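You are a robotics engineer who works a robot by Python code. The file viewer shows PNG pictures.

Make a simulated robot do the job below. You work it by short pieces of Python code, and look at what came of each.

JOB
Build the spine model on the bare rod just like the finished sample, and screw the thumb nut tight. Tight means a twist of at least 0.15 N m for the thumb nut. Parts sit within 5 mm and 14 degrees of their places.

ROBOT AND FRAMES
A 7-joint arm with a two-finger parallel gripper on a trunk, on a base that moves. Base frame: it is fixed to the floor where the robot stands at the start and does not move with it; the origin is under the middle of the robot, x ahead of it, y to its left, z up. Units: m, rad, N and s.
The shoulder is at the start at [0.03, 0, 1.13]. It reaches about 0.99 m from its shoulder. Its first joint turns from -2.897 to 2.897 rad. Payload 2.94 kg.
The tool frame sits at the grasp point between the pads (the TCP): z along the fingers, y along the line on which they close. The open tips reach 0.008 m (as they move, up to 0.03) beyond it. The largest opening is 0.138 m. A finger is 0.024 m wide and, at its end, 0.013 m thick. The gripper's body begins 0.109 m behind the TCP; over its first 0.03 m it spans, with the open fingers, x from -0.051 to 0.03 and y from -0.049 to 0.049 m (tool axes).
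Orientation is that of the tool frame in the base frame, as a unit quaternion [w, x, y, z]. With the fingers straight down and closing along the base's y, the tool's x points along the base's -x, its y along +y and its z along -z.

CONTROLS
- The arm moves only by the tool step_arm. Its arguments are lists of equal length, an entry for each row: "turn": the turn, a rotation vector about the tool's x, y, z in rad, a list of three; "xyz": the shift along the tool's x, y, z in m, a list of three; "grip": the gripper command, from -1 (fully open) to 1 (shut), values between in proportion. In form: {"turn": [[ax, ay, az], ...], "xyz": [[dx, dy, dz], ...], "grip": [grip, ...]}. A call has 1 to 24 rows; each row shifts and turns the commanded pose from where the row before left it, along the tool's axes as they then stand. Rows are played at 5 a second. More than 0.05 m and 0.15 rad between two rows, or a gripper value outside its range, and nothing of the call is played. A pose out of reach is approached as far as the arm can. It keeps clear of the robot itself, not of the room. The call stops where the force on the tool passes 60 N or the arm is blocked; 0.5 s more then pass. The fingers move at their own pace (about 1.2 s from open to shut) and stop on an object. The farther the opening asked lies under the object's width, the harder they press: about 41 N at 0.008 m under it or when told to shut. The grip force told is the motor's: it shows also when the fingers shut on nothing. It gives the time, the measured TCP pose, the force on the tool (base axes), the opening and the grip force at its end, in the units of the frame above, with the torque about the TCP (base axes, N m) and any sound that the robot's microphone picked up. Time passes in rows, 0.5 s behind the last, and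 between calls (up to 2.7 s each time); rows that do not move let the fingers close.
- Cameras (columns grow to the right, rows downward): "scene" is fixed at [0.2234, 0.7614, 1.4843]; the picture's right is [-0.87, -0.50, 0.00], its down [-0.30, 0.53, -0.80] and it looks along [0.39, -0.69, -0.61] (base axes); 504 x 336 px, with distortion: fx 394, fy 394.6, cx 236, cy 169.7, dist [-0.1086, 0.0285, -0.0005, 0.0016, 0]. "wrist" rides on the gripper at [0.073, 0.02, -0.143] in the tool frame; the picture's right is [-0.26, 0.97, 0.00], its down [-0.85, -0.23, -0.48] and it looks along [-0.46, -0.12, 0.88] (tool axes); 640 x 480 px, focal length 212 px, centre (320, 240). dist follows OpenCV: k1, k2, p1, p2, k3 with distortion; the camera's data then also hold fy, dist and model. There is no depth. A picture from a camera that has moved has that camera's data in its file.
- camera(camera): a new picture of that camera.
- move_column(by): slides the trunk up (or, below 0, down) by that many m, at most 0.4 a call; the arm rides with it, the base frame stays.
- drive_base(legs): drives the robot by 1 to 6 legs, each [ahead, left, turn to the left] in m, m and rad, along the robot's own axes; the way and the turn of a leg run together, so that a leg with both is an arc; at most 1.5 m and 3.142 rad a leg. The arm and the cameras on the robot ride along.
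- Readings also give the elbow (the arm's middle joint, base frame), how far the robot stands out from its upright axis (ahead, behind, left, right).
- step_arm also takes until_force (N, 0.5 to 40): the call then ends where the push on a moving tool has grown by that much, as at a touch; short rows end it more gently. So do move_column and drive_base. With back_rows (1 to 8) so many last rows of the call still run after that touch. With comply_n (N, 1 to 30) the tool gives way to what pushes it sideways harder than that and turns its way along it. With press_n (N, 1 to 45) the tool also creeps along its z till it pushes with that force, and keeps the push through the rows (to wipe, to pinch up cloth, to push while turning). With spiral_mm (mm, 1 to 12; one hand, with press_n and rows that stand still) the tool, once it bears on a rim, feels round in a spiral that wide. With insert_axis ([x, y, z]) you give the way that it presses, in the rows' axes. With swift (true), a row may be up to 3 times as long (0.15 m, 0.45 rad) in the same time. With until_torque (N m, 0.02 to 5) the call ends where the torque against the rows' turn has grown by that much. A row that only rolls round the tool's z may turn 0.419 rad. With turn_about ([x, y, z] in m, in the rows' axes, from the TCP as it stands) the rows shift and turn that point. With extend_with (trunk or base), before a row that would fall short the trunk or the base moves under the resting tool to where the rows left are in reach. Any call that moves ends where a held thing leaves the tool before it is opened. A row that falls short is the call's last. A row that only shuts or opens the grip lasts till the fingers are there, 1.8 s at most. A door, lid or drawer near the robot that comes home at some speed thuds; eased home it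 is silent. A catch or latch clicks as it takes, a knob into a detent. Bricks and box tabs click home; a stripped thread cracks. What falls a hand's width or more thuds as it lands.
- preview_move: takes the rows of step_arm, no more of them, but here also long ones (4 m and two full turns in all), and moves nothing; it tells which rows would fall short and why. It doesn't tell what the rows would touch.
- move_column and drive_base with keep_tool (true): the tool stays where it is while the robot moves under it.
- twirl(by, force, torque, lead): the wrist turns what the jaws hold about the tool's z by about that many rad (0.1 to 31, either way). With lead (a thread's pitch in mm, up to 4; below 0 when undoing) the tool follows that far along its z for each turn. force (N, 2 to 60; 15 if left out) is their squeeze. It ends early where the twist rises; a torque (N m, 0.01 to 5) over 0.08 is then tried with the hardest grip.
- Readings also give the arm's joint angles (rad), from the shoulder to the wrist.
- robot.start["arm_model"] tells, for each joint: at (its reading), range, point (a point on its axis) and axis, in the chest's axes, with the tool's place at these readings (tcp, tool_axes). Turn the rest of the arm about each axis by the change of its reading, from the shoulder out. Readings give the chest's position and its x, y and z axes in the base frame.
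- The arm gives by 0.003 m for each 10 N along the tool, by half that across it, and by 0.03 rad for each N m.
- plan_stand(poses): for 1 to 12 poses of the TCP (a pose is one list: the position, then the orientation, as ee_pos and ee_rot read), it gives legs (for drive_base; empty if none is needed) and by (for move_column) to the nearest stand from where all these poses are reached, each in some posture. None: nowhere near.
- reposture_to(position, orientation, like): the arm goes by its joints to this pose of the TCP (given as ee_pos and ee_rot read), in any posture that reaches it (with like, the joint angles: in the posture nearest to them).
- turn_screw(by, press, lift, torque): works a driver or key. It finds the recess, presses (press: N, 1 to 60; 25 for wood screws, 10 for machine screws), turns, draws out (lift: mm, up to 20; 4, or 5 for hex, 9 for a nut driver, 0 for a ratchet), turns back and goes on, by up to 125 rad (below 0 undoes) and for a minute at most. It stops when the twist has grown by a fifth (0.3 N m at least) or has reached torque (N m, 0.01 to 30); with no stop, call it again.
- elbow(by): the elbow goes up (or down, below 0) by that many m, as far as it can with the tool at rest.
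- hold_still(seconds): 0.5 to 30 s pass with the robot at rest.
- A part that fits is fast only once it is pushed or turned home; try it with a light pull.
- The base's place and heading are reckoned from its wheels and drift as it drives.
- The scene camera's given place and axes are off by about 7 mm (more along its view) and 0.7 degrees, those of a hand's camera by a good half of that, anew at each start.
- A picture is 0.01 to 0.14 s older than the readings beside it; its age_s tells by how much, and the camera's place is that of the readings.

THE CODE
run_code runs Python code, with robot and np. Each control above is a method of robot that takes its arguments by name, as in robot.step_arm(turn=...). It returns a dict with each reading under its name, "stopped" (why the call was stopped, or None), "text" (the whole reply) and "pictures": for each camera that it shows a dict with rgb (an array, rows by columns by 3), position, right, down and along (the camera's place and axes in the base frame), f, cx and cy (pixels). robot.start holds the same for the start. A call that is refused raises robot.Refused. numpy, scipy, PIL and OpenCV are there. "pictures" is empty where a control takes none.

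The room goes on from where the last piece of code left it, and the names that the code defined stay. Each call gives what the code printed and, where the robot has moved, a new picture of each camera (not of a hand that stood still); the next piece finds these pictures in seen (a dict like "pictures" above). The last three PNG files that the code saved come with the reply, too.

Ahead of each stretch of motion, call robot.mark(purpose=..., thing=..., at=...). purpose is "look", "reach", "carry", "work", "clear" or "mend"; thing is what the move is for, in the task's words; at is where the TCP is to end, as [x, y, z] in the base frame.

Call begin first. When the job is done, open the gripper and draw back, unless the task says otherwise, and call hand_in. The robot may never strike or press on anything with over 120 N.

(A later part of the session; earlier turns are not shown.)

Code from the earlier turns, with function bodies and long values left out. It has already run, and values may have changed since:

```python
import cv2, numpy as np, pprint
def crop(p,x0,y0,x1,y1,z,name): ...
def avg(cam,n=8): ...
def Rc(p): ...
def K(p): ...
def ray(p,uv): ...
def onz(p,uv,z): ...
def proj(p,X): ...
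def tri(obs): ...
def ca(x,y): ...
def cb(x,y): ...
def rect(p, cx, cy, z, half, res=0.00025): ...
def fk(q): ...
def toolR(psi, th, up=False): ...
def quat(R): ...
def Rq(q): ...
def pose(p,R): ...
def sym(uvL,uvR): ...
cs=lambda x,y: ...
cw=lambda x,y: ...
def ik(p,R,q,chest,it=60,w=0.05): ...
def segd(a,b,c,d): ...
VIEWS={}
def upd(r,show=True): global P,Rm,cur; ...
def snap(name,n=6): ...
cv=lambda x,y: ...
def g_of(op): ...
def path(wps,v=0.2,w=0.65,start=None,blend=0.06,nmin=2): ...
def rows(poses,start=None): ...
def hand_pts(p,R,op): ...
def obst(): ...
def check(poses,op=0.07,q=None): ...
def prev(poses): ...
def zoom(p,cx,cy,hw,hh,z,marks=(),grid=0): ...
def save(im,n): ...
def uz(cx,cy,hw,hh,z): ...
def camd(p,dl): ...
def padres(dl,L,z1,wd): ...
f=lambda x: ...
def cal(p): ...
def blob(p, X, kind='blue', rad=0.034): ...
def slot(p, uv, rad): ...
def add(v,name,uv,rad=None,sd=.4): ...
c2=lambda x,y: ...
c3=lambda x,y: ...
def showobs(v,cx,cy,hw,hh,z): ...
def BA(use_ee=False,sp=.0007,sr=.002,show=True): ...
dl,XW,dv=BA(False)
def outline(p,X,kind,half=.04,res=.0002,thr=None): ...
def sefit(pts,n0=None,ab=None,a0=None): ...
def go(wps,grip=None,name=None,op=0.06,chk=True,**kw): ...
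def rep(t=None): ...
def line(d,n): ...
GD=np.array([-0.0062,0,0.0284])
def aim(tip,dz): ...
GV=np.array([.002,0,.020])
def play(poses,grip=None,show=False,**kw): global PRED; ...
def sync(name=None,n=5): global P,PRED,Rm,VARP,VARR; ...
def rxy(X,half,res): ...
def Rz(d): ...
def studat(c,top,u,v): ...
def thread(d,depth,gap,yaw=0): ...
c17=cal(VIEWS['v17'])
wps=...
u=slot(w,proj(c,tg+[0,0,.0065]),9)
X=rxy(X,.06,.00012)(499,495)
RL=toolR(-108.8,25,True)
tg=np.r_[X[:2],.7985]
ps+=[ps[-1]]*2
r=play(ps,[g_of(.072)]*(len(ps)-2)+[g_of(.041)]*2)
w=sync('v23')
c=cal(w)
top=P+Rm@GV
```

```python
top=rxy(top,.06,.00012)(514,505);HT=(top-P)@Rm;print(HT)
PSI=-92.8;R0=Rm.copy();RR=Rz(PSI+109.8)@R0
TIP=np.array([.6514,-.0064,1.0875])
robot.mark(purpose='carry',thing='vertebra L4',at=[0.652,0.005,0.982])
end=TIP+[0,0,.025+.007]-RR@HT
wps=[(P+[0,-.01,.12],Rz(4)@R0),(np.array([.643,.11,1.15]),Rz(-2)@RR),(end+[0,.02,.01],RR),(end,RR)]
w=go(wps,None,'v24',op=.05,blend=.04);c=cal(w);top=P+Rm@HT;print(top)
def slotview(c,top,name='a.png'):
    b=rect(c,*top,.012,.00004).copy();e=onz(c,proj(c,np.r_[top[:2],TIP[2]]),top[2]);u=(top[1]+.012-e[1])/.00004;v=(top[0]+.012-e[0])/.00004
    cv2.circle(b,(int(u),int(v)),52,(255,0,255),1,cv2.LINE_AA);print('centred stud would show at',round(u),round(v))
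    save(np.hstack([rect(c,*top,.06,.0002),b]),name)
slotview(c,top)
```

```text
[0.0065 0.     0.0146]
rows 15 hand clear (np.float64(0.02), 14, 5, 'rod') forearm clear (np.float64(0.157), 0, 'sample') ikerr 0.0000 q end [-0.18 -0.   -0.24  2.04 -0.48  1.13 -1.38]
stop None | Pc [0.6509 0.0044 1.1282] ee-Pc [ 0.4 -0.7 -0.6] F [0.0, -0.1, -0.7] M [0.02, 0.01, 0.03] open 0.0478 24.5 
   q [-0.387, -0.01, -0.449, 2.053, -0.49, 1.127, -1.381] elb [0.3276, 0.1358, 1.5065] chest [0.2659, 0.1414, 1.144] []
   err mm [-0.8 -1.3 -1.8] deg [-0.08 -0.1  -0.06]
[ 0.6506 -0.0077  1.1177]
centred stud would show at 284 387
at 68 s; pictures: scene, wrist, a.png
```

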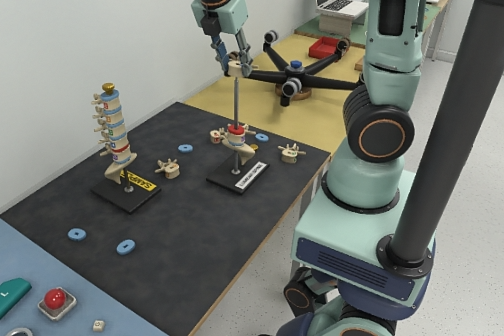

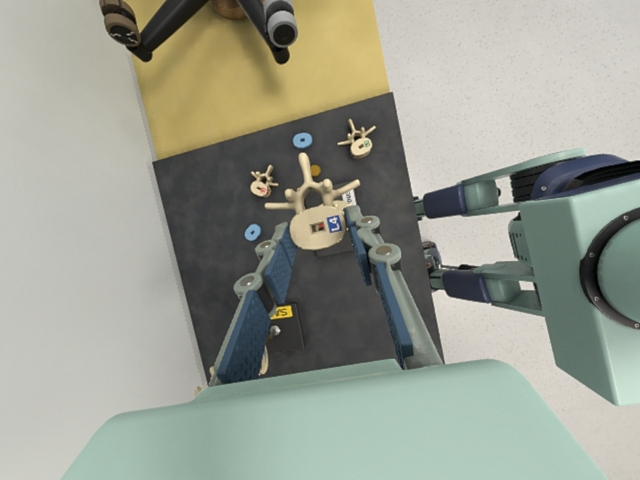

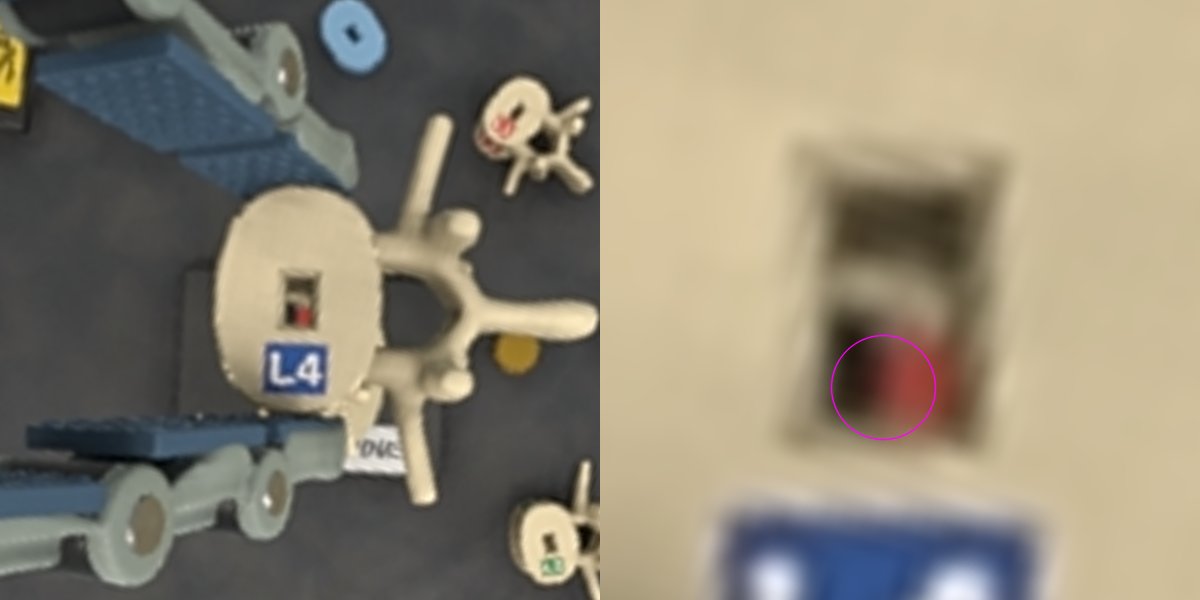

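```python
w=thread([.0008,.0017],.030,.005,0.5);c=cal(w);top=P+Rm@HT;print(top);slotview(c,top)
```

```text
stop None | Pc [0.6518 0.006  1.0967] ee-Pc [1.8 0.8 0.9] F [-1.5, -2.5, 0.2] M [-0.04, 0.03, 0.03] open 0.0478 23.9 
   q [-0.382, 0.031, -0.445, 2.108, -0.497, 1.037, -1.344] elb [0.3384, 0.1426, 1.5025] chest [0.2656, 0.1411, 1.144] []
   err mm [ 0.2 -0.   0.5] deg [-0.09 -0.01 -0.07]
[ 0.6516 -0.006   1.0862]
centred stud would show at 301 296
at 69 s; pictures: scene, wrist, a.png
```

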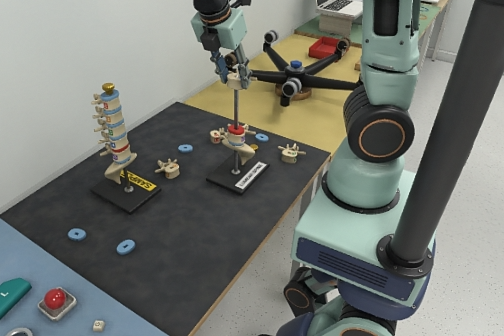

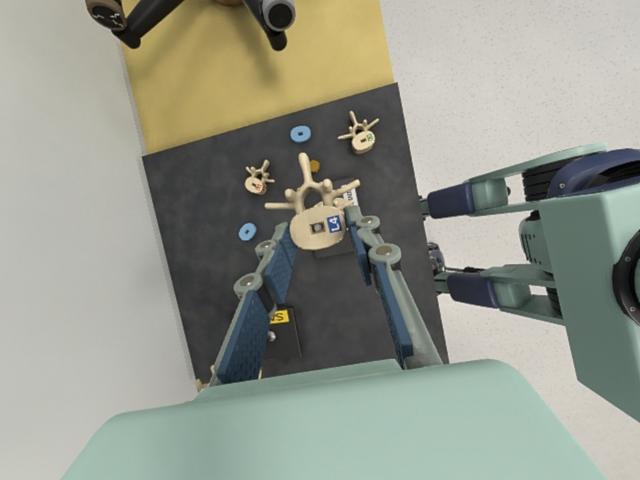

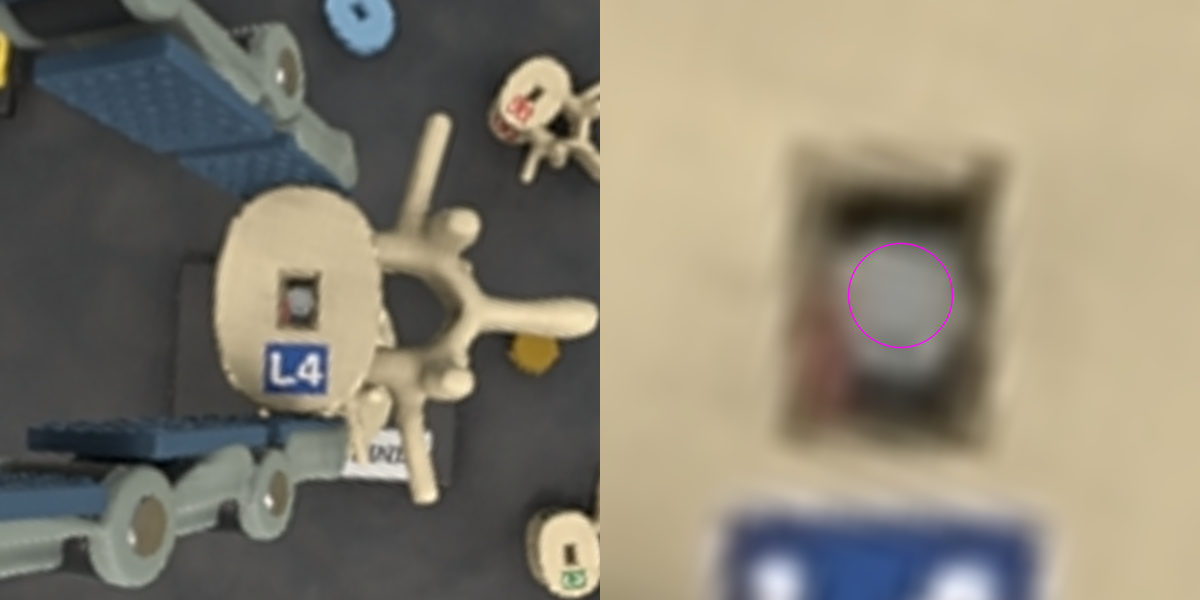

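```python
def lower(ztop,adj=(0,0)):
    t=P+Rm@HT;a=(P+[adj[0],adj[1],-.004],Rm.copy())
    ps=[a]+path([(a[0]+[0,0,ztop-t[2]+.004],Rm.copy())],v=.09,start=a)
    r=play(ps,comply_n=2);w=sync('low');rep(ps[-1]);assert not r['stopped'] and r['contact_force'][2]<6;return w
def release(thing,op,name):
    robot.mark(purpose='clear',thing=thing,at=[float(v) for v in P-Rm[:,2]*.06])
    r=play([(P.copy(),Rm.copy())],g_of(op));w=sync(name);rep()
    S=avg('scene',6);save(np.hstack([zoom(w,320,225,60,60,5),zoom(S,236,115,50,50,6)]),'b.png');return w
lower(.9735,(-.0003,-.0006));w=release('vertebra L4',.068,'v25');STACK=.9705
for n,u0 in (('dB',(214,152)),('dA',(87,132))):
    c13=cal(VIEWS['v13']);X=onz(c13,slot(VIEWS['v13'],u0,6),.788);pts,im=outline(c13,X,'blue',thr=.8);x,e=sefit(pts);print(n,X,x,np.degrees(x[2]),e);XW[n]=X
for n,psi in(('dB',-16),('dA',-88)):
    R=toolR(psi,25,True);tg=np.r_[XW[n][:2],.7835]
    wps=[(P-Rm[:,2]*.04+[0,.035,0],Rm.copy()),(np.array([.69,.24,.98]),toolR((psi-92)/2,25,True)),(tg-R@GD+[0,0,.03],R)]
    ps=path(wps);check(ps[2:],.064);prev(ps)
```

```text
stop None | Pc [0.6521 0.0062 0.9843] ee-Pc [ 0.1 -0.8  0.1] F [-1.0, -3.9, 1.5] M [-0.09, 0.02, -0.04] open 0.0478 24.4 
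   q [-0.347, 0.255, -0.442, 2.248, -0.525, 0.698, -1.215] elb [0.4141, 0.1675, 1.4859] chest [0.2657, 0.1411, 1.144] []
   err mm [0.6 0.7 0.3] deg [ 0.03 -0.04 -0.13]
stop None | Pc [0.6521 0.006  0.9844] ee-Pc [ 0.2 -0.6  0.3] F [-0.3, -1.2, -0.1] M [0.0, 0.01, -0.01] open 0.0681 0.2 
   q [-0.346, 0.253, -0.442, 2.248, -0.522, 0.696, -1.22] elb [0.4131, 0.1662, 1.4828] chest [0.2658, 0.1414, 1.144] []
dB [0.7399 0.3541 0.788 ] [0.7404 0.3543 1.3635 0.0208 0.0152 2.4375] 78.1244201568476 0.14374544486332896
dA [0.8684 0.385  0.788 ] [ 0.8677  0.3849 -2.9596  0.0226  0.0149  2.3759] -169.57041352497814 0.18919020347110818
rows 13 hand clear (np.float64(0.033), 0, 5, 'stack') forearm clear (np.float64(0.182), 0, 'rod') ikerr 0.0000 q end [-0.76  0.68 -0.14  2.1  -1.21  0.28 -1.04]
every row is in reach
rows 14 hand clear (np.float64(0.037), 0, 5, 'stack') forearm clear (np.float64(0.159), 8, 'sample') ikerr 0.0000 q end [-0.58  1.25 -0.02  0.83 -0.36  1.32 -0.9 ]
every row is in reach
at 73 s; pictures: scene, wrist, b.png
```

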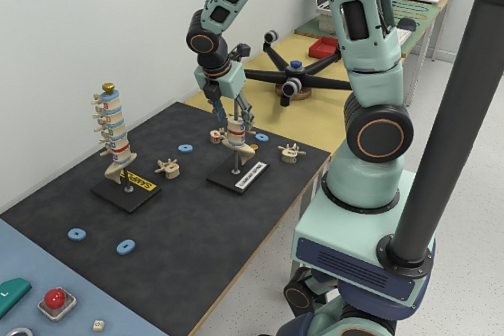

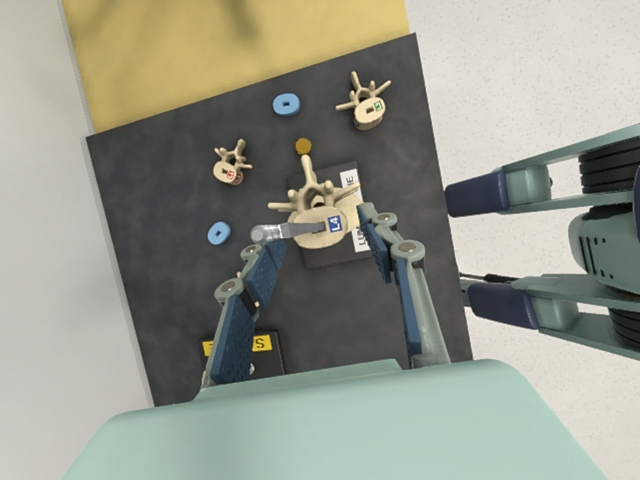

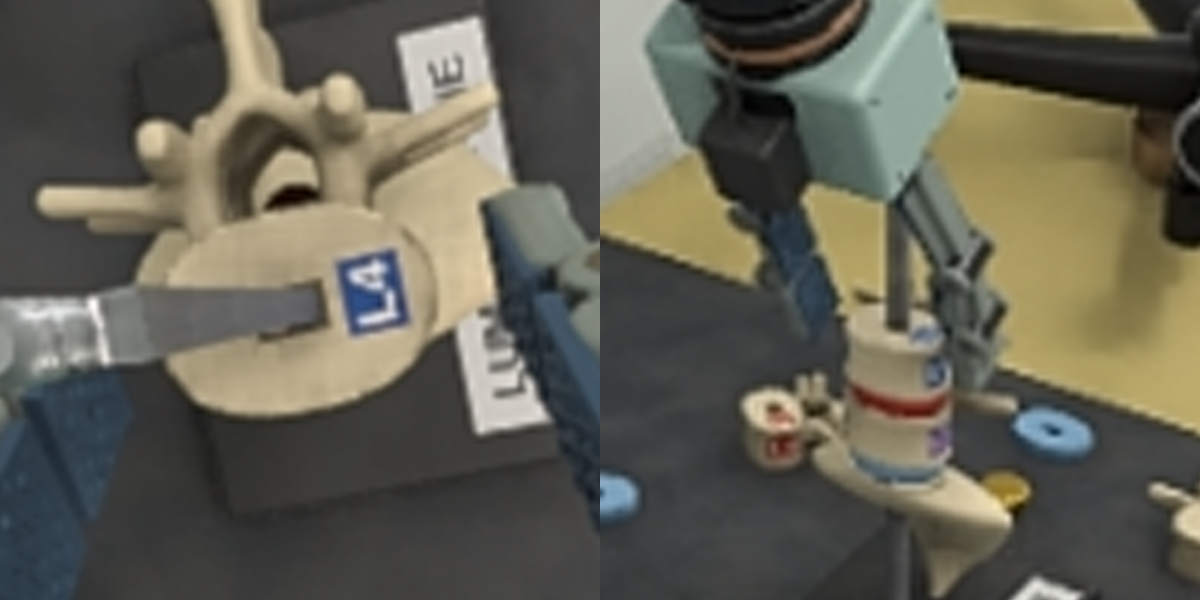

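```python
def reach_disc(n,psi,th,wps,name,thing,G=None,h=.03,**kw):
    G=GD if G is None else G
    R=toolR(psi,th,True);tg=np.r_[XW[n][:2],.7835]
    robot.mark(purpose='reach',thing=thing,at=[float(v) for v in tg-R@G])
    w=go(wps+[(tg-R@G+[0,0,h],R)],g_of(.062),name,op=.064,**kw);c=cal(w)
    X=onz(c,slot(w,proj(c,np.r_[XW[n][:2],.788]),8),.788);pts,im=outline(c,X,'blue',thr=.7);x,e=sefit(pts,a0=np.radians(psi+90));print(X,x,np.degrees(x[2]),e)
    save(rect(c,*X,.04,.0001),'a.png');return X,x
X,x=reach_disc('dA',-80,25,[(P-Rm[:,2]*.04+[0,.035,0],Rm.copy()),(np.array([.71,.30,.97]),toolR(-86,25,True))],'v26','second blue disc')
```

```text
rows 16 hand clear (np.float64(0.001), 0, 5, 'stack') forearm clear (np.float64(0.131), 0, 'rod') ikerr 0.0000 q end [-0.58  1.19  0.    0.95 -0.43  1.22 -0.97]
stop None | Pc [0.8658 0.3936 0.8436] ee-Pc [-0.4  0.2  0. ] F [0.4, 0.4, 0.7] M [-0.03, -0.02, -0.01] open 0.0623 0.2 
   q [-0.628, 1.189, -0.093, 0.942, -0.33, 1.215, -1.018] elb [0.5773, 0.3431, 1.2445] chest [0.2657, 0.1414, 1.1436] []
   err mm [-1.4  2.3  1.7] deg [-0.01  0.32  0.07]
[0.8739 0.3857 0.788 ] [0.8744 0.3857 0.2013 0.0211 0.0154 2.384 ] 11.530801075371397 0.09424457120500683
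at 77 s; pictures: scene, wrist, a.png
```

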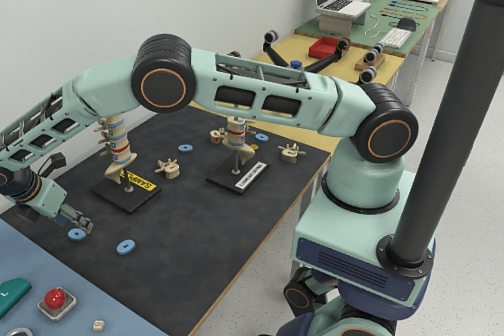

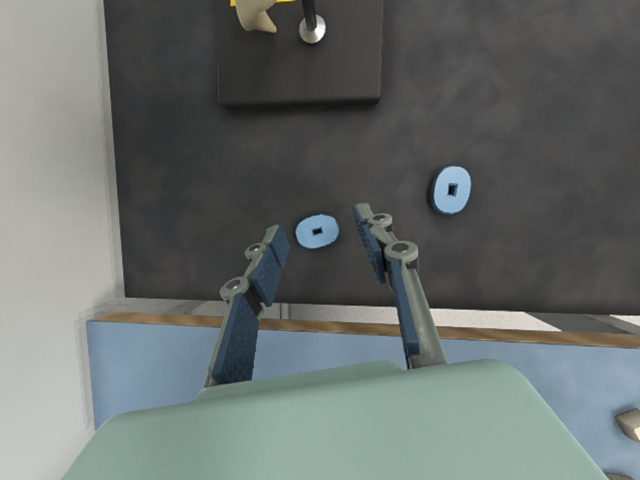

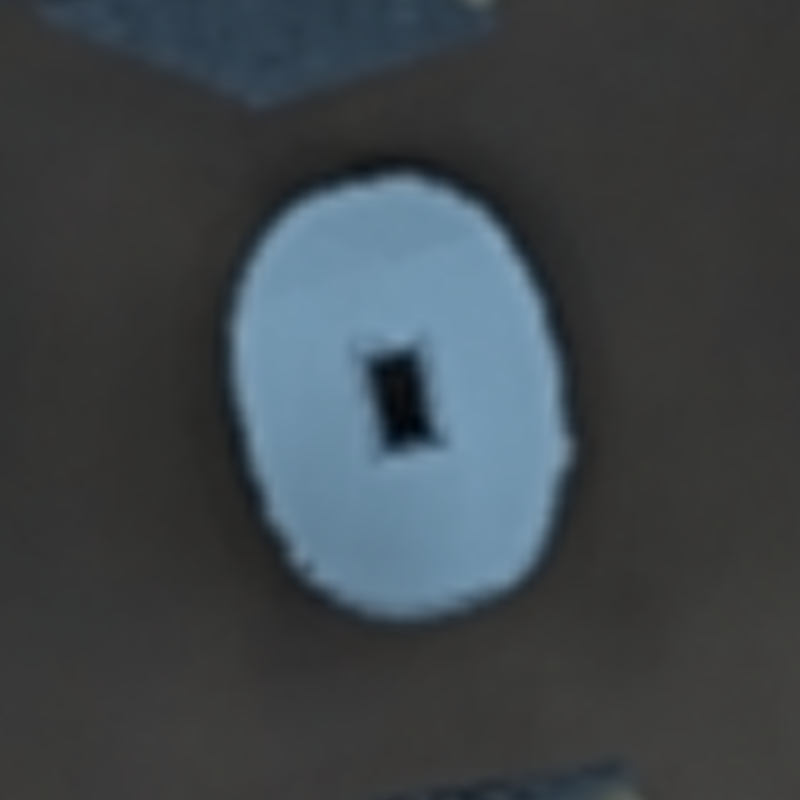

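```python
def grasp_disc(X,psi,th,name,G=None,zt=.8132,touch=False):
    global HT
    G=GD if G is None else G
    R=toolR(psi,th,True);e=np.r_[X[:2],0]-R@G;e[2]=zt
    if touch:
        r=play(path([(e+[0,0,.004],R)],v=.08));sync()
        ps=[(e+[0,0,.004-.0017*i],R) for i in range(1,6)];ps.append((ps[-1][0]+[0,0,.0025],R))
        r=play(ps,until_force=3,back_rows=1);print([l for l in r['text'].split('\n') if 'touch' in l]);sync();print(P)
        r=play([(P.copy(),Rm.copy())]*2,g_of(.039))
    else:
        ps=path([(e,R)],v=.06);ps+=[ps[-1]]*2
        r=play(ps,[g_of(.06)]*(len(ps)-2)+[g_of(.039)]*2)
    w=sync(name);rep();c=cal(w)
    top=P+Rm@G;top[2]=.7885
    top=onz(c,slot(w,proj(c,top),8),.7870);top[2]=.7885
    print(top);save(rect(c,*top,.03,.00006),'a.png');return w,c,top
w,c,top=grasp_disc([.874,.3857],-78.5,25,'v27',touch=True)
```

```text
[]
[0.8713 0.3929 0.8115]
stop None | Pc [0.8717 0.3926 0.8117] ee-Pc [ 0.2 -0.1  0.3] F [-0.3, -0.5, 2.3] M [-0.01, 0.03, 0.01] open 0.0447 24.1 
   q [-0.623, 1.244, -0.093, 0.923, -0.344, 1.162, -1.021] elb [0.5816, 0.3432, 1.2253] chest [0.2656, 0.1413, 1.1436] []
[0.8725 0.3859 0.7885]
at 81 s; pictures: scene, wrist, a.png
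```

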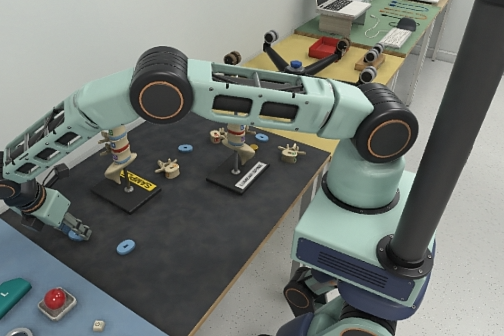

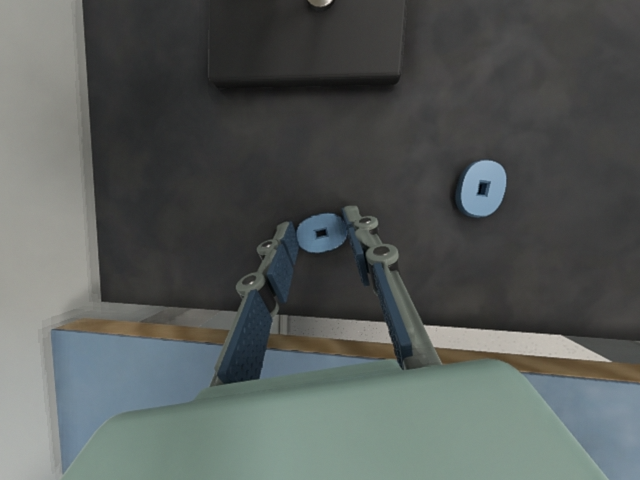

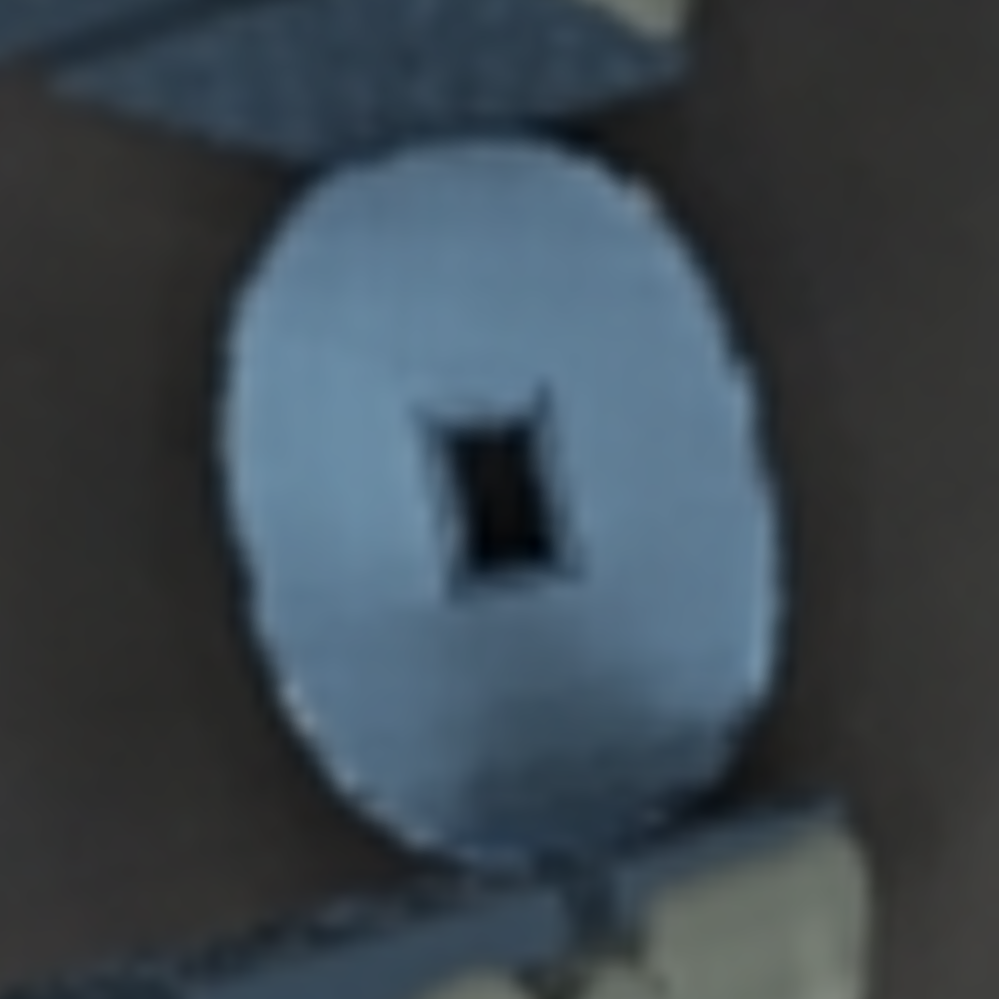

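```python
top=rxy(top,.03,.00006)(498.5,491.5);HT=(top-P)@Rm;print(HT)
R0=Rm.copy();RR=Rz(PSI+90-10.8)@R0
TIP=np.array([.6513,-.0066,1.0875])
robot.mark(purpose='carry',thing='second blue disc',at=[0.652,0.0,1.006])
end=TIP+[0,0,.0085+.0075]-RR@HT
wps=[(P+[-.025,0,.06],R0),(np.array([.71,.27,1.05]),Rz(-6)@R0),(np.array([.662,.08,1.15]),RR),(end+[0,.015,.01],RR),(end,RR)]
w=go(wps,None,'v28',op=.045,blend=.05);c=cal(w);top=P+Rm@HT;print(top);slotview(c,top)
```

```text
[-0.0037  0.      0.0239]
rows 19 hand clear (np.float64(0.016), 18, 5, 'rod') forearm clear (np.float64(0.18), 0, 'sample') ikerr 0.0000 q end [-0.15 -0.   -0.23  2.05 -0.48  1.12 -1.39]
stop None | Pc [ 0.6526 -0.0004  1.1257] ee-Pc [ 0.7  0.  -0.3] F [-1.2, -0.1, -0.6] M [0.0, 0.01, 0.03] open 0.0447 23.0 
   q [-0.304, 0.005, -0.38, 2.042, -0.483, 1.124, -1.396] elb [0.3281, 0.136, 1.5012] chest [0.2658, 0.1415, 1.1436] []
   err mm [ 1.1 -0.5 -1.1] deg [-0.08  0.31  0.01]
[ 0.6523 -0.0072  1.1024]
centred stud would show at 303 341
at 85 s; pictures: scene, wrist, a.png
```

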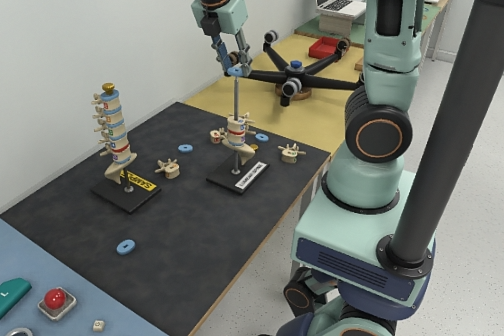

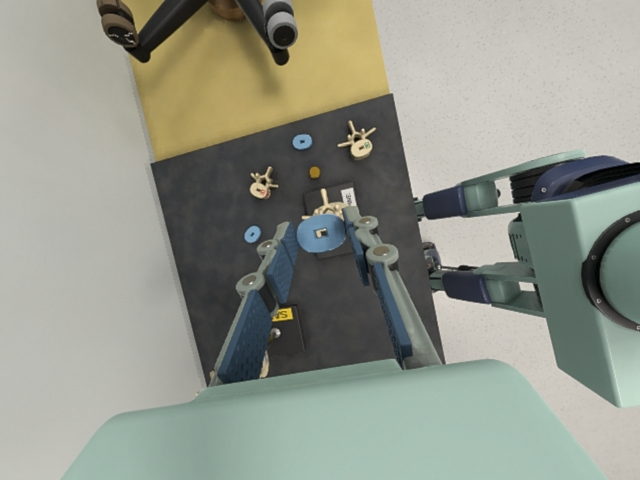

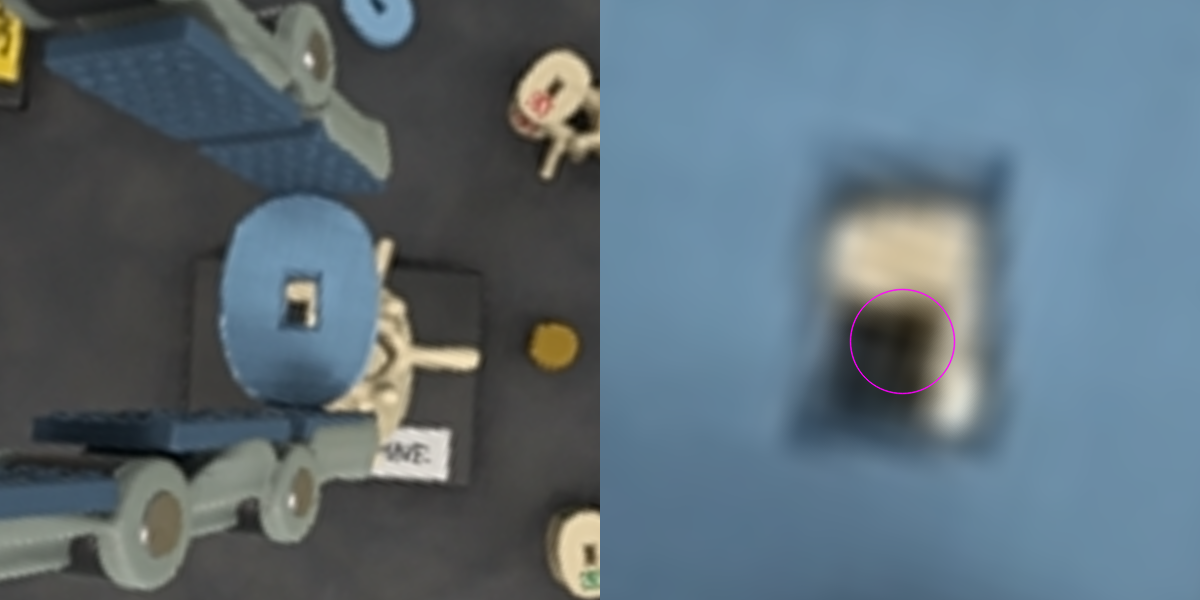

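```python
w=thread([-.0008,.0007],.026,.006,0);F=cur['contact_force']
assert not cur['stopped']
lower(.9815,(F[0]*.0002,F[1]*.0002));w=release('second blue disc',.066,'v29');STACK=.979;c=cal(w)
X=onz(c,slot(w,proj(c,XW['L3']),4),.805);print(X);XW['L3']=X;save(rect(c,*X,.06,.0002),'a.png')
for th in(25,18):
    R=toolR(-84,th,True);tg=np.r_[X[:2],.7985]
    wps=[(P-Rm[:,2]*.04+[0,.03,0],Rm.copy()),(np.array([.555,.04,1.04]),toolR(-88,th,True)),(np.array([.525,-.09,.97]),R),(tg-R@GV+[0,0,.05],R)]
    ps=path(wps);q=check(ps[2:],.068);check([(tg-R@GV,R)],.068,q);prev(ps+[(tg-R@GV,R)])
```

```text
stop None | Pc [0.6515 0.0002 1.0978] ee-Pc [-0.  -0.   1.1] F [0.1, 1.0, -0.5] M [0.0, -0.01, -0.01] open 0.0447 23.5 
   q [-0.298, 0.038, -0.379, 2.094, -0.49, 1.047, -1.361] elb [0.3418, 0.1418, 1.5037] chest [0.2658, 0.1414, 1.1435] []
   err mm [-0.3 -0.   0.5] deg [-0.03 -0.01  0.01]
stop None | Pc [ 0.6518 -0.0001  1.0061] ee-Pc [ 0.  -0.2 -0.3] F [-0.5, -1.2, -0.6] M [0.02, 0.0, -0.01] open 0.0447 23.3 
   q [-0.276, 0.204, -0.379, 2.217, -0.524, 0.777, -1.246] elb [0.3993, 0.1552, 1.4884] chest [0.2657, 0.1414, 1.1436] []
   err mm [ 0.2 -0.5  1.3] deg [ 0.07 -0.03 -0.04]
stop None | Pc [ 0.6518 -0.      1.006 ] ee-Pc [ 0.1 -0.3 -0.4] F [0.1, -0.6, 0.3] M [-0.04, 0.04, 0.01] open 0.066 0.1 
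   q [-0.276, 0.206, -0.379, 2.217, -0.522, 0.777, -1.246] elb [0.3993, 0.1552, 1.4884] chest [0.2658, 0.1414, 1.1436] []
[ 0.5527 -0.1587  0.805 ]
rows 12 hand clear (np.float64(0.017), 5, 0, 'stack') forearm clear (np.float64(0.051), 11, 'rod') ikerr 0.0181 q end [ 0.29  0.5  -0.36  2.46 -2.01  0.18 -0.26]
rows 1 hand clear (np.float64(0.013), 0, 11, 'stack') forearm clear (np.float64(0.048), 0, 'stack') ikerr 0.0000 q end [ 0.53  0.65 -0.1   2.43 -2.26  0.35 -0.02]
would fall short: row 8, 9 (row 8: joint 4 at its end (1 is at the shoulder); short by 0.028 m and 0.017 rad; another posture of the arm reaches the last pose; with extend_with the robot looks for a place from which the rows are in reach)
rows 12 hand clear (np.float64(0.016), 5, 0, 'stack') forearm clear (np.float64(0.063), 11, 'rod') ikerr 0.0000 q end [ 0.34  0.49 -0.4   2.39 -0.52  0.08 -1.83]
rows 1 hand clear (np.float64(0.025), 0, 11, 'stack') forearm clear (np.float64(0.055), 0, 'rod') ikerr 0.0000 q end [ 0.29  0.68 -0.44  2.37 -0.5  -0.08 -1.78]
every row is in reach
at 90 s; pictures: scene, wrist, b.png, a.png
```

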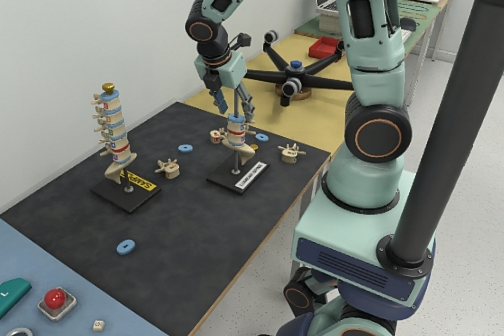

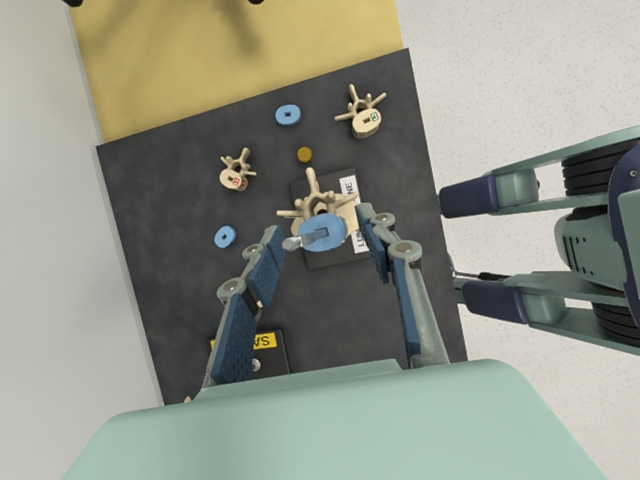

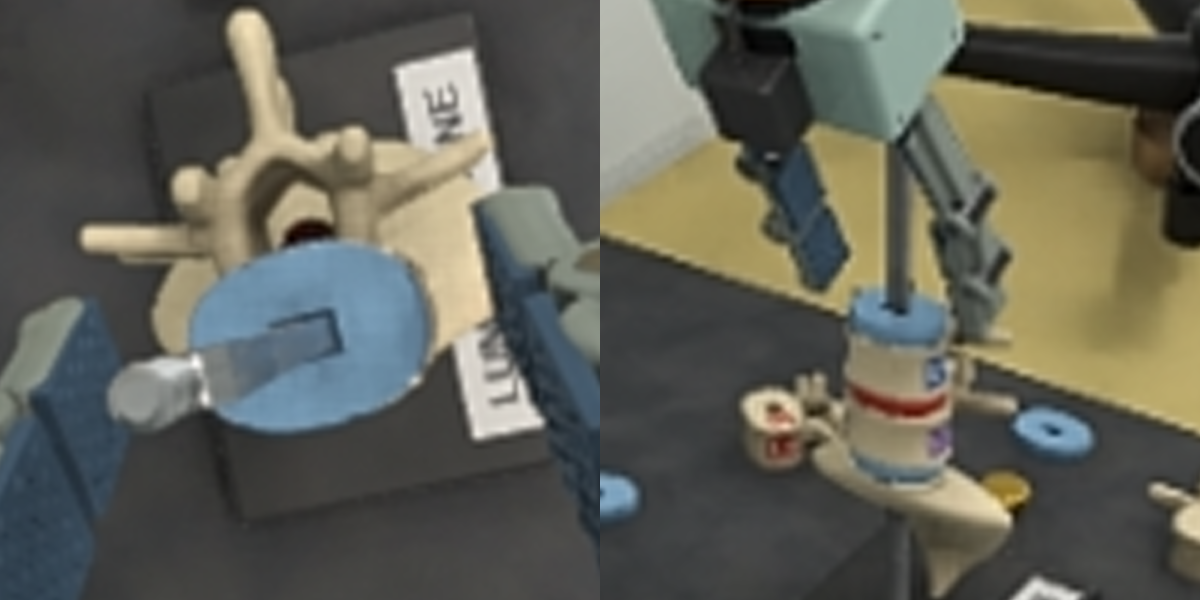

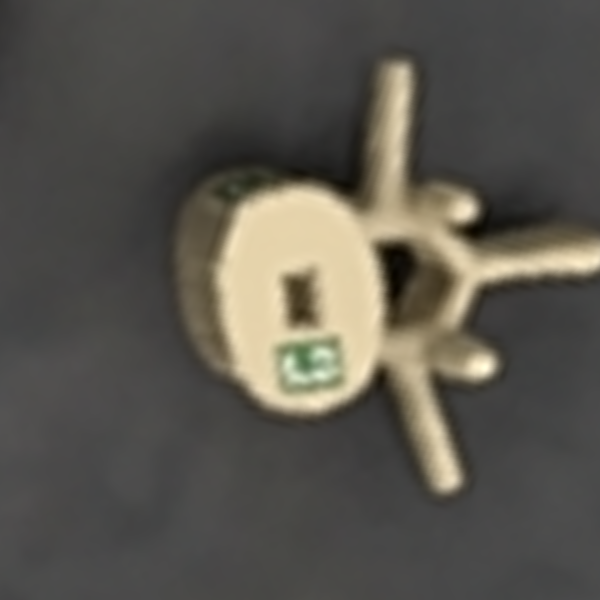

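```python
GV0=np.array([.001,0,.020])
R=toolR(-83.6,0,True);tg=np.r_[XW['L3'][:2],.7975]
wps=[(P-Rm[:,2]*.04+[0,.035,0],Rm.copy()),(np.array([.565,.05,1.07]),toolR(-88,8,True)),(np.array([.53,-.07,1.02]),R),(np.array([.548,-.15,.93]),R),(tg-R@GV0+[0,0,.045],R)]
ps=path(wps,blend=.04);q=check(ps[2:],.068);check([(tg-R@GV0,R)],.068,q);prev(ps+[(tg-R@GV0,R)])
```

```text
rows 13 hand clear (np.float64(0.028), 4, 2, 'rod') forearm clear (np.float64(0.12), 12, 'rod') ikerr 0.0000 q end [ 0.58  0.56 -0.32  2.16  0.38  0.47 -2.88]
rows 1 hand clear (np.float64(0.065), 0, 15, 'stack') forearm clear (np.float64(0.11), 0, 'rod') ikerr 0.0000 q end [ 0.65  0.67 -0.24  2.15  0.43  0.37 -2.93]
every row is in reach
at 90 s; pictures: scene, wrist
```

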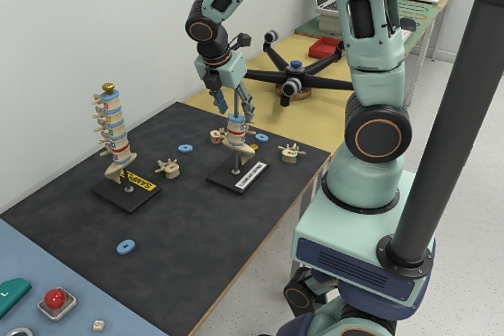

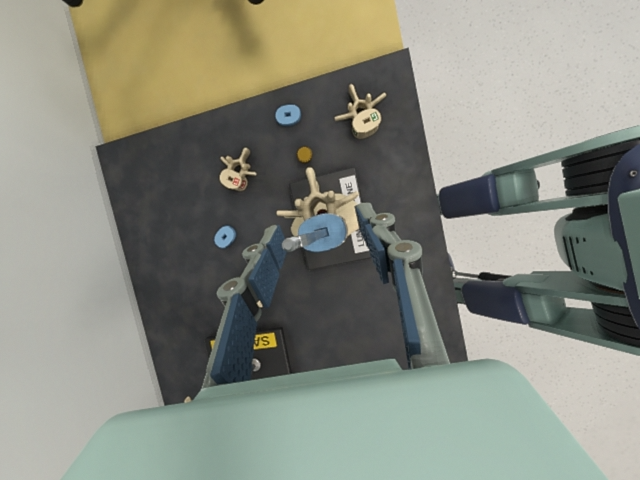

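```python
robot.mark(purpose='reach',thing='vertebra L3',at=[0.553,-0.158,0.8175])
w=go(wps,g_of(.070),'v30',op=.068,blend=.04);c=cal(w)
X=onz(c,slot(w,proj(c,np.r_[XW['L3'][:2],.805]),8),.805);print(X)
save(rect(c,*X,.06,.00012),'a.png')
```

```text
rows 15 hand clear (np.float64(0.008), 0, 5, 'stack') forearm clear (np.float64(0.12), 14, 'rod') ikerr 0.0000 q end [ 0.6   0.56 -0.3   2.16  0.36  0.47 -2.86]
stop None | Pc [ 0.5533 -0.1581  0.8623] ee-Pc [-0.1 -0.2  0.1] F [-0.6, -0.1, -0.9] M [-0.02, -0.01, 0.0] open 0.0695 0.1 
   q [0.565, 0.559, -0.332, 2.161, 0.379, 0.473, -2.875] elb [0.4744, 0.0161, 1.4312] chest [0.2654, 0.1411, 1.1423] []
   err mm [ 0.6 -0.4 -0.2] deg [-0.2   0.19 -0.04]
[ 0.5513 -0.1592  0.805 ]
at 93 s; pictures: scene, wrist, a.png
```

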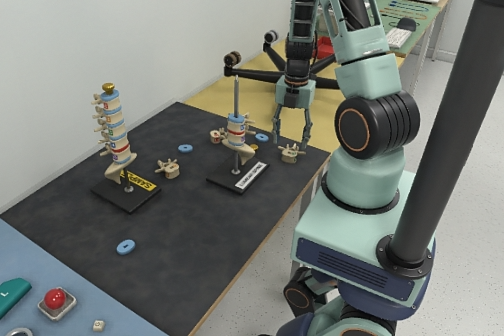

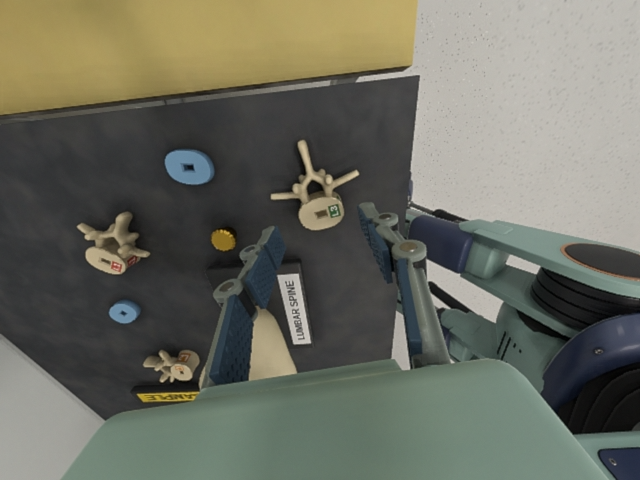

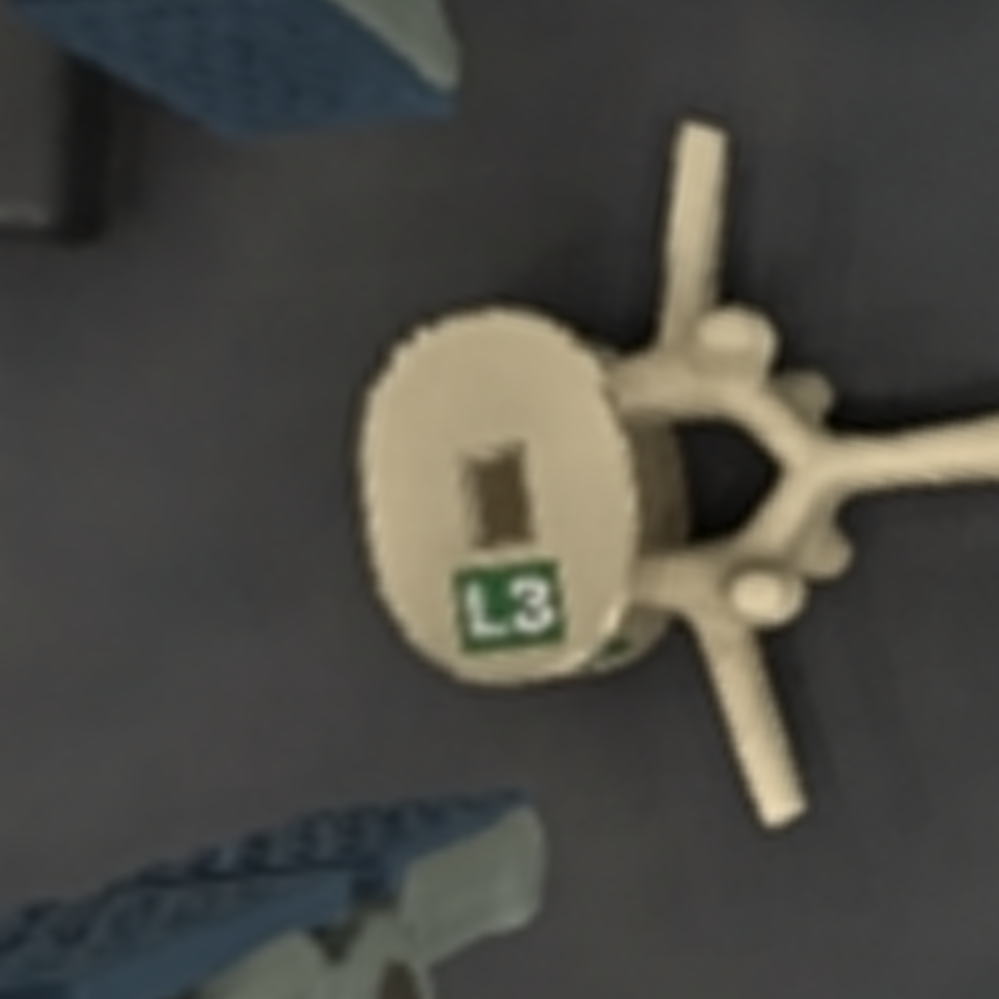

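```python
X=rxy(X,.06,.00012)(498,497);R=toolR(-83.2,0,True);tg=np.r_[X[:2],.7965]
ps=path([(tg-R@GV0,R)],v=.1);ps+=[ps[-1]]*2
r=play(ps,[g_of(.07)]*(len(ps)-2)+[g_of(.039)]*2);w=sync('v31');rep(ps[-1]);c=cal(w)
top=P+Rm@GV0;top[2]=.805
save(rect(c,*top,.06,.00012),'a.png');print(top)
```

```text
stop None | Pc [ 0.5527 -0.158   0.8161] ee-Pc [ 0.6 -0.5 -0.2] F [0.0, -1.1, -0.1] M [-0.01, 0.02, -0.01] open 0.0452 24.1 
   q [0.759, 0.66, -0.115, 2.15, 0.23, 0.339, -2.761] elb [0.4722, -0.0296, 1.4072] chest [0.2654, 0.1411, 1.1428] []
   err mm [ 1.2  0.  -0.4] deg [-0.   -0.15 -0.01]
[ 0.5529 -0.159   0.805 ]
at 96 s; pictures: scene, wrist, a.png
```

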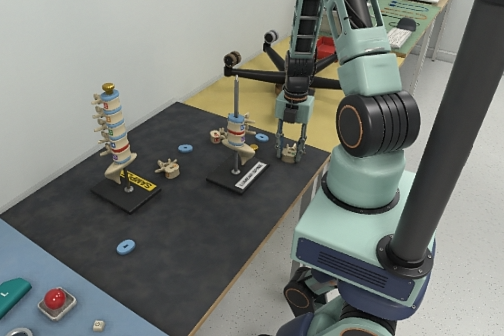

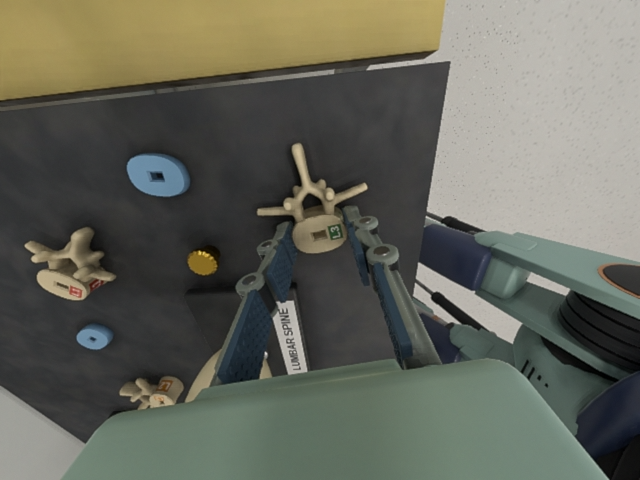

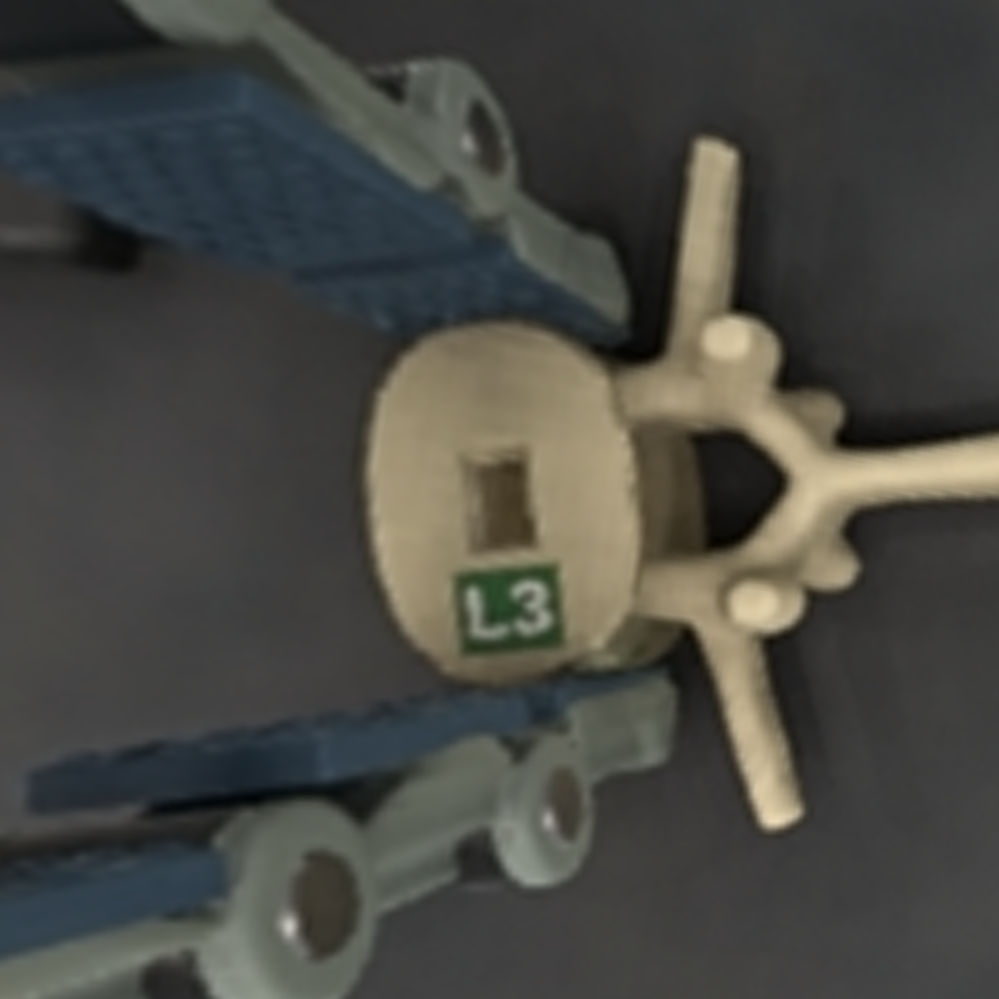

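```python
top=rxy(top,.06,.00012)(502,503);HT=(top-P)@Rm;print(HT)
R0=Rm.copy();RR=Rz(PSI+84.5)@R0
robot.mark(purpose='carry',thing='vertebra L3',at=[0.651,-0.005,1.018])
r=upd(robot.move_column(by=0.075),False);PRED=None;sync();rep();print(r['trunk travel left (down, up)'])
end=TIP+[-.0025,.0194,.025+.008]-RR@HT
wps=[(np.array([.545,-.14,1.0]),Rm.copy()),(np.array([.56,-.07,1.15]),RR),(end+[-.03,0,.012],RR),(end,RR)]
w=go(wps,None,'v32',op=.046,blend=.05);c=cal(w);top=P+Rm@HT;print(top)
im=rect(c,*TIP,.03,.00006).copy();cv2.circle(im,(500,500),42,(255,0,255),1,cv2.LINE_AA);save(im,'a.png')
```

```text
[0.0012 0.0004 0.0111]
stop None | Pc [ 0.5541 -0.1581  0.8918] ee-Pc [ 0.   0.3 -0.4] F [0.1, -0.3, -1.4] M [0.0, 0.01, 0.01] open 0.0452 23.9 
   q [0.763, 0.649, -0.112, 2.152, 0.216, 0.346, -2.749] elb [0.4714, -0.0309, 1.4827] chest [0.2666, 0.1414, 1.2159] []
[-0.439, 0.015]
rows 13 hand clear (np.float64(0.017), 10, 0, 'rod') forearm clear (np.float64(0.132), 0, 'rod') ikerr 0.0000 q end [ 0.39  0.09  0.05  2.08 -0.    0.97 -1.89]
stop None | Pc [0.6487 0.0134 1.133 ] ee-Pc [-0.  -0.7  0.5] F [-0.2, -0.3, -0.8] M [-0.03, 0.01, 0.01] open 0.0452 24.1 
   q [0.403, 0.093, 0.061, 2.075, -0.005, 0.972, -1.888] elb [0.36, 0.1158, 1.5761] chest [0.2644, 0.1419, 1.218] []
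   err mm [-0.4 -0.6  1.4] deg [0.04 0.13 0.13]
[0.6484 0.0122 1.1219]
at 100 s; pictures: scene, wrist, a.png
```

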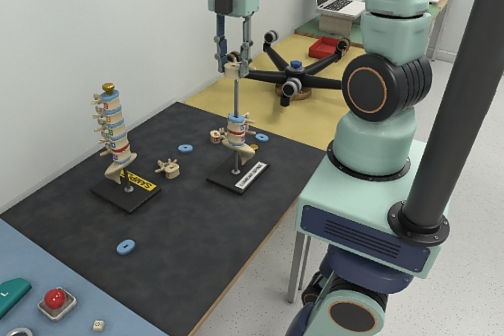

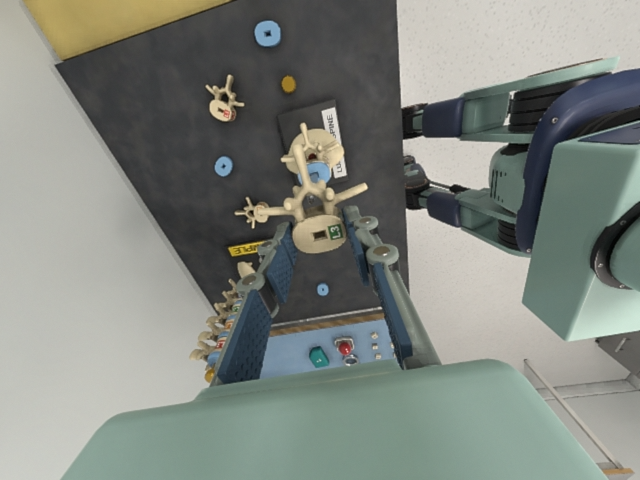

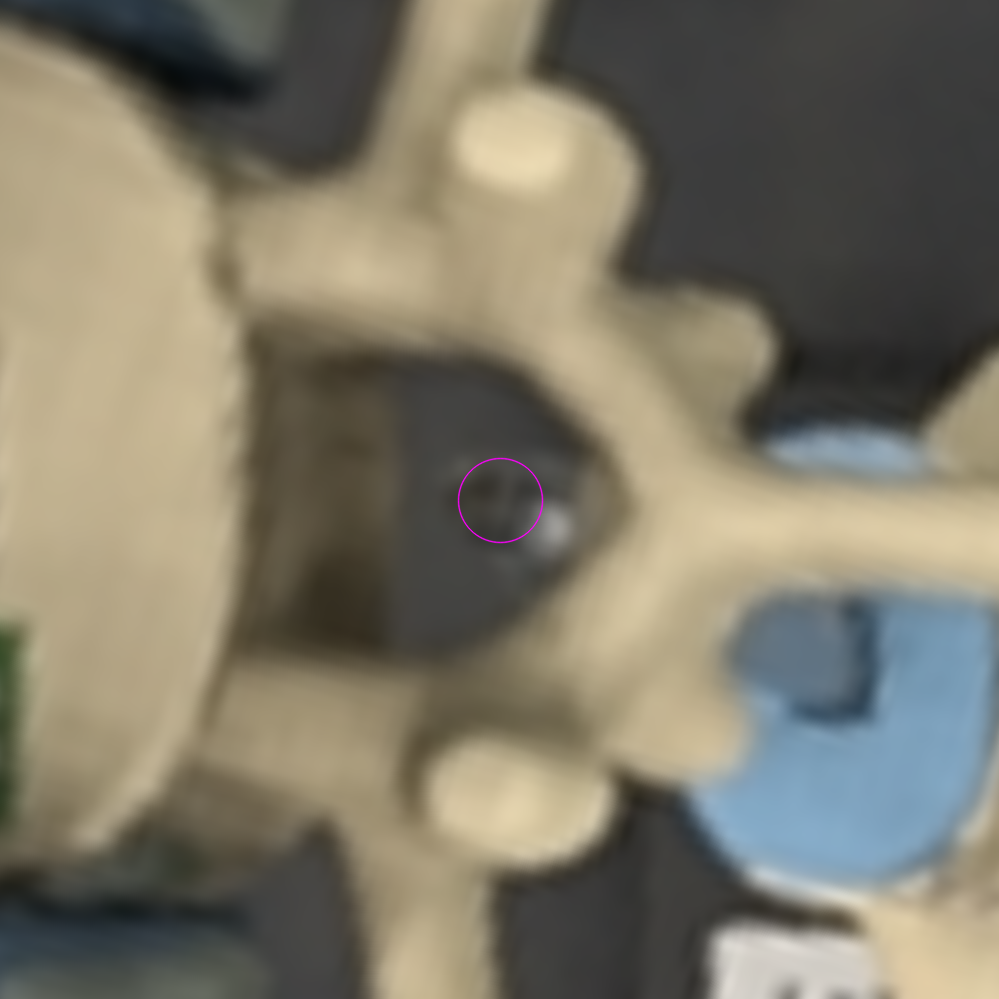

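```python
w2=avg('wrist',16);w2.update({k:w[k] for k in('position','right','down','along')})
im=rect(cal(w2),*TIP,.01,.00002).astype(float);im=np.clip((im-35)*5,0,255).astype(np.uint8).copy();cv2.circle(im,(500,500),75,(255,0,255),1,cv2.LINE_AA);cv2.circle(im,(500,500),125,(255,0,255),1,cv2.LINE_AA);save(im,'a.png')
```

```text
at 100 s; pictures: a.png
```

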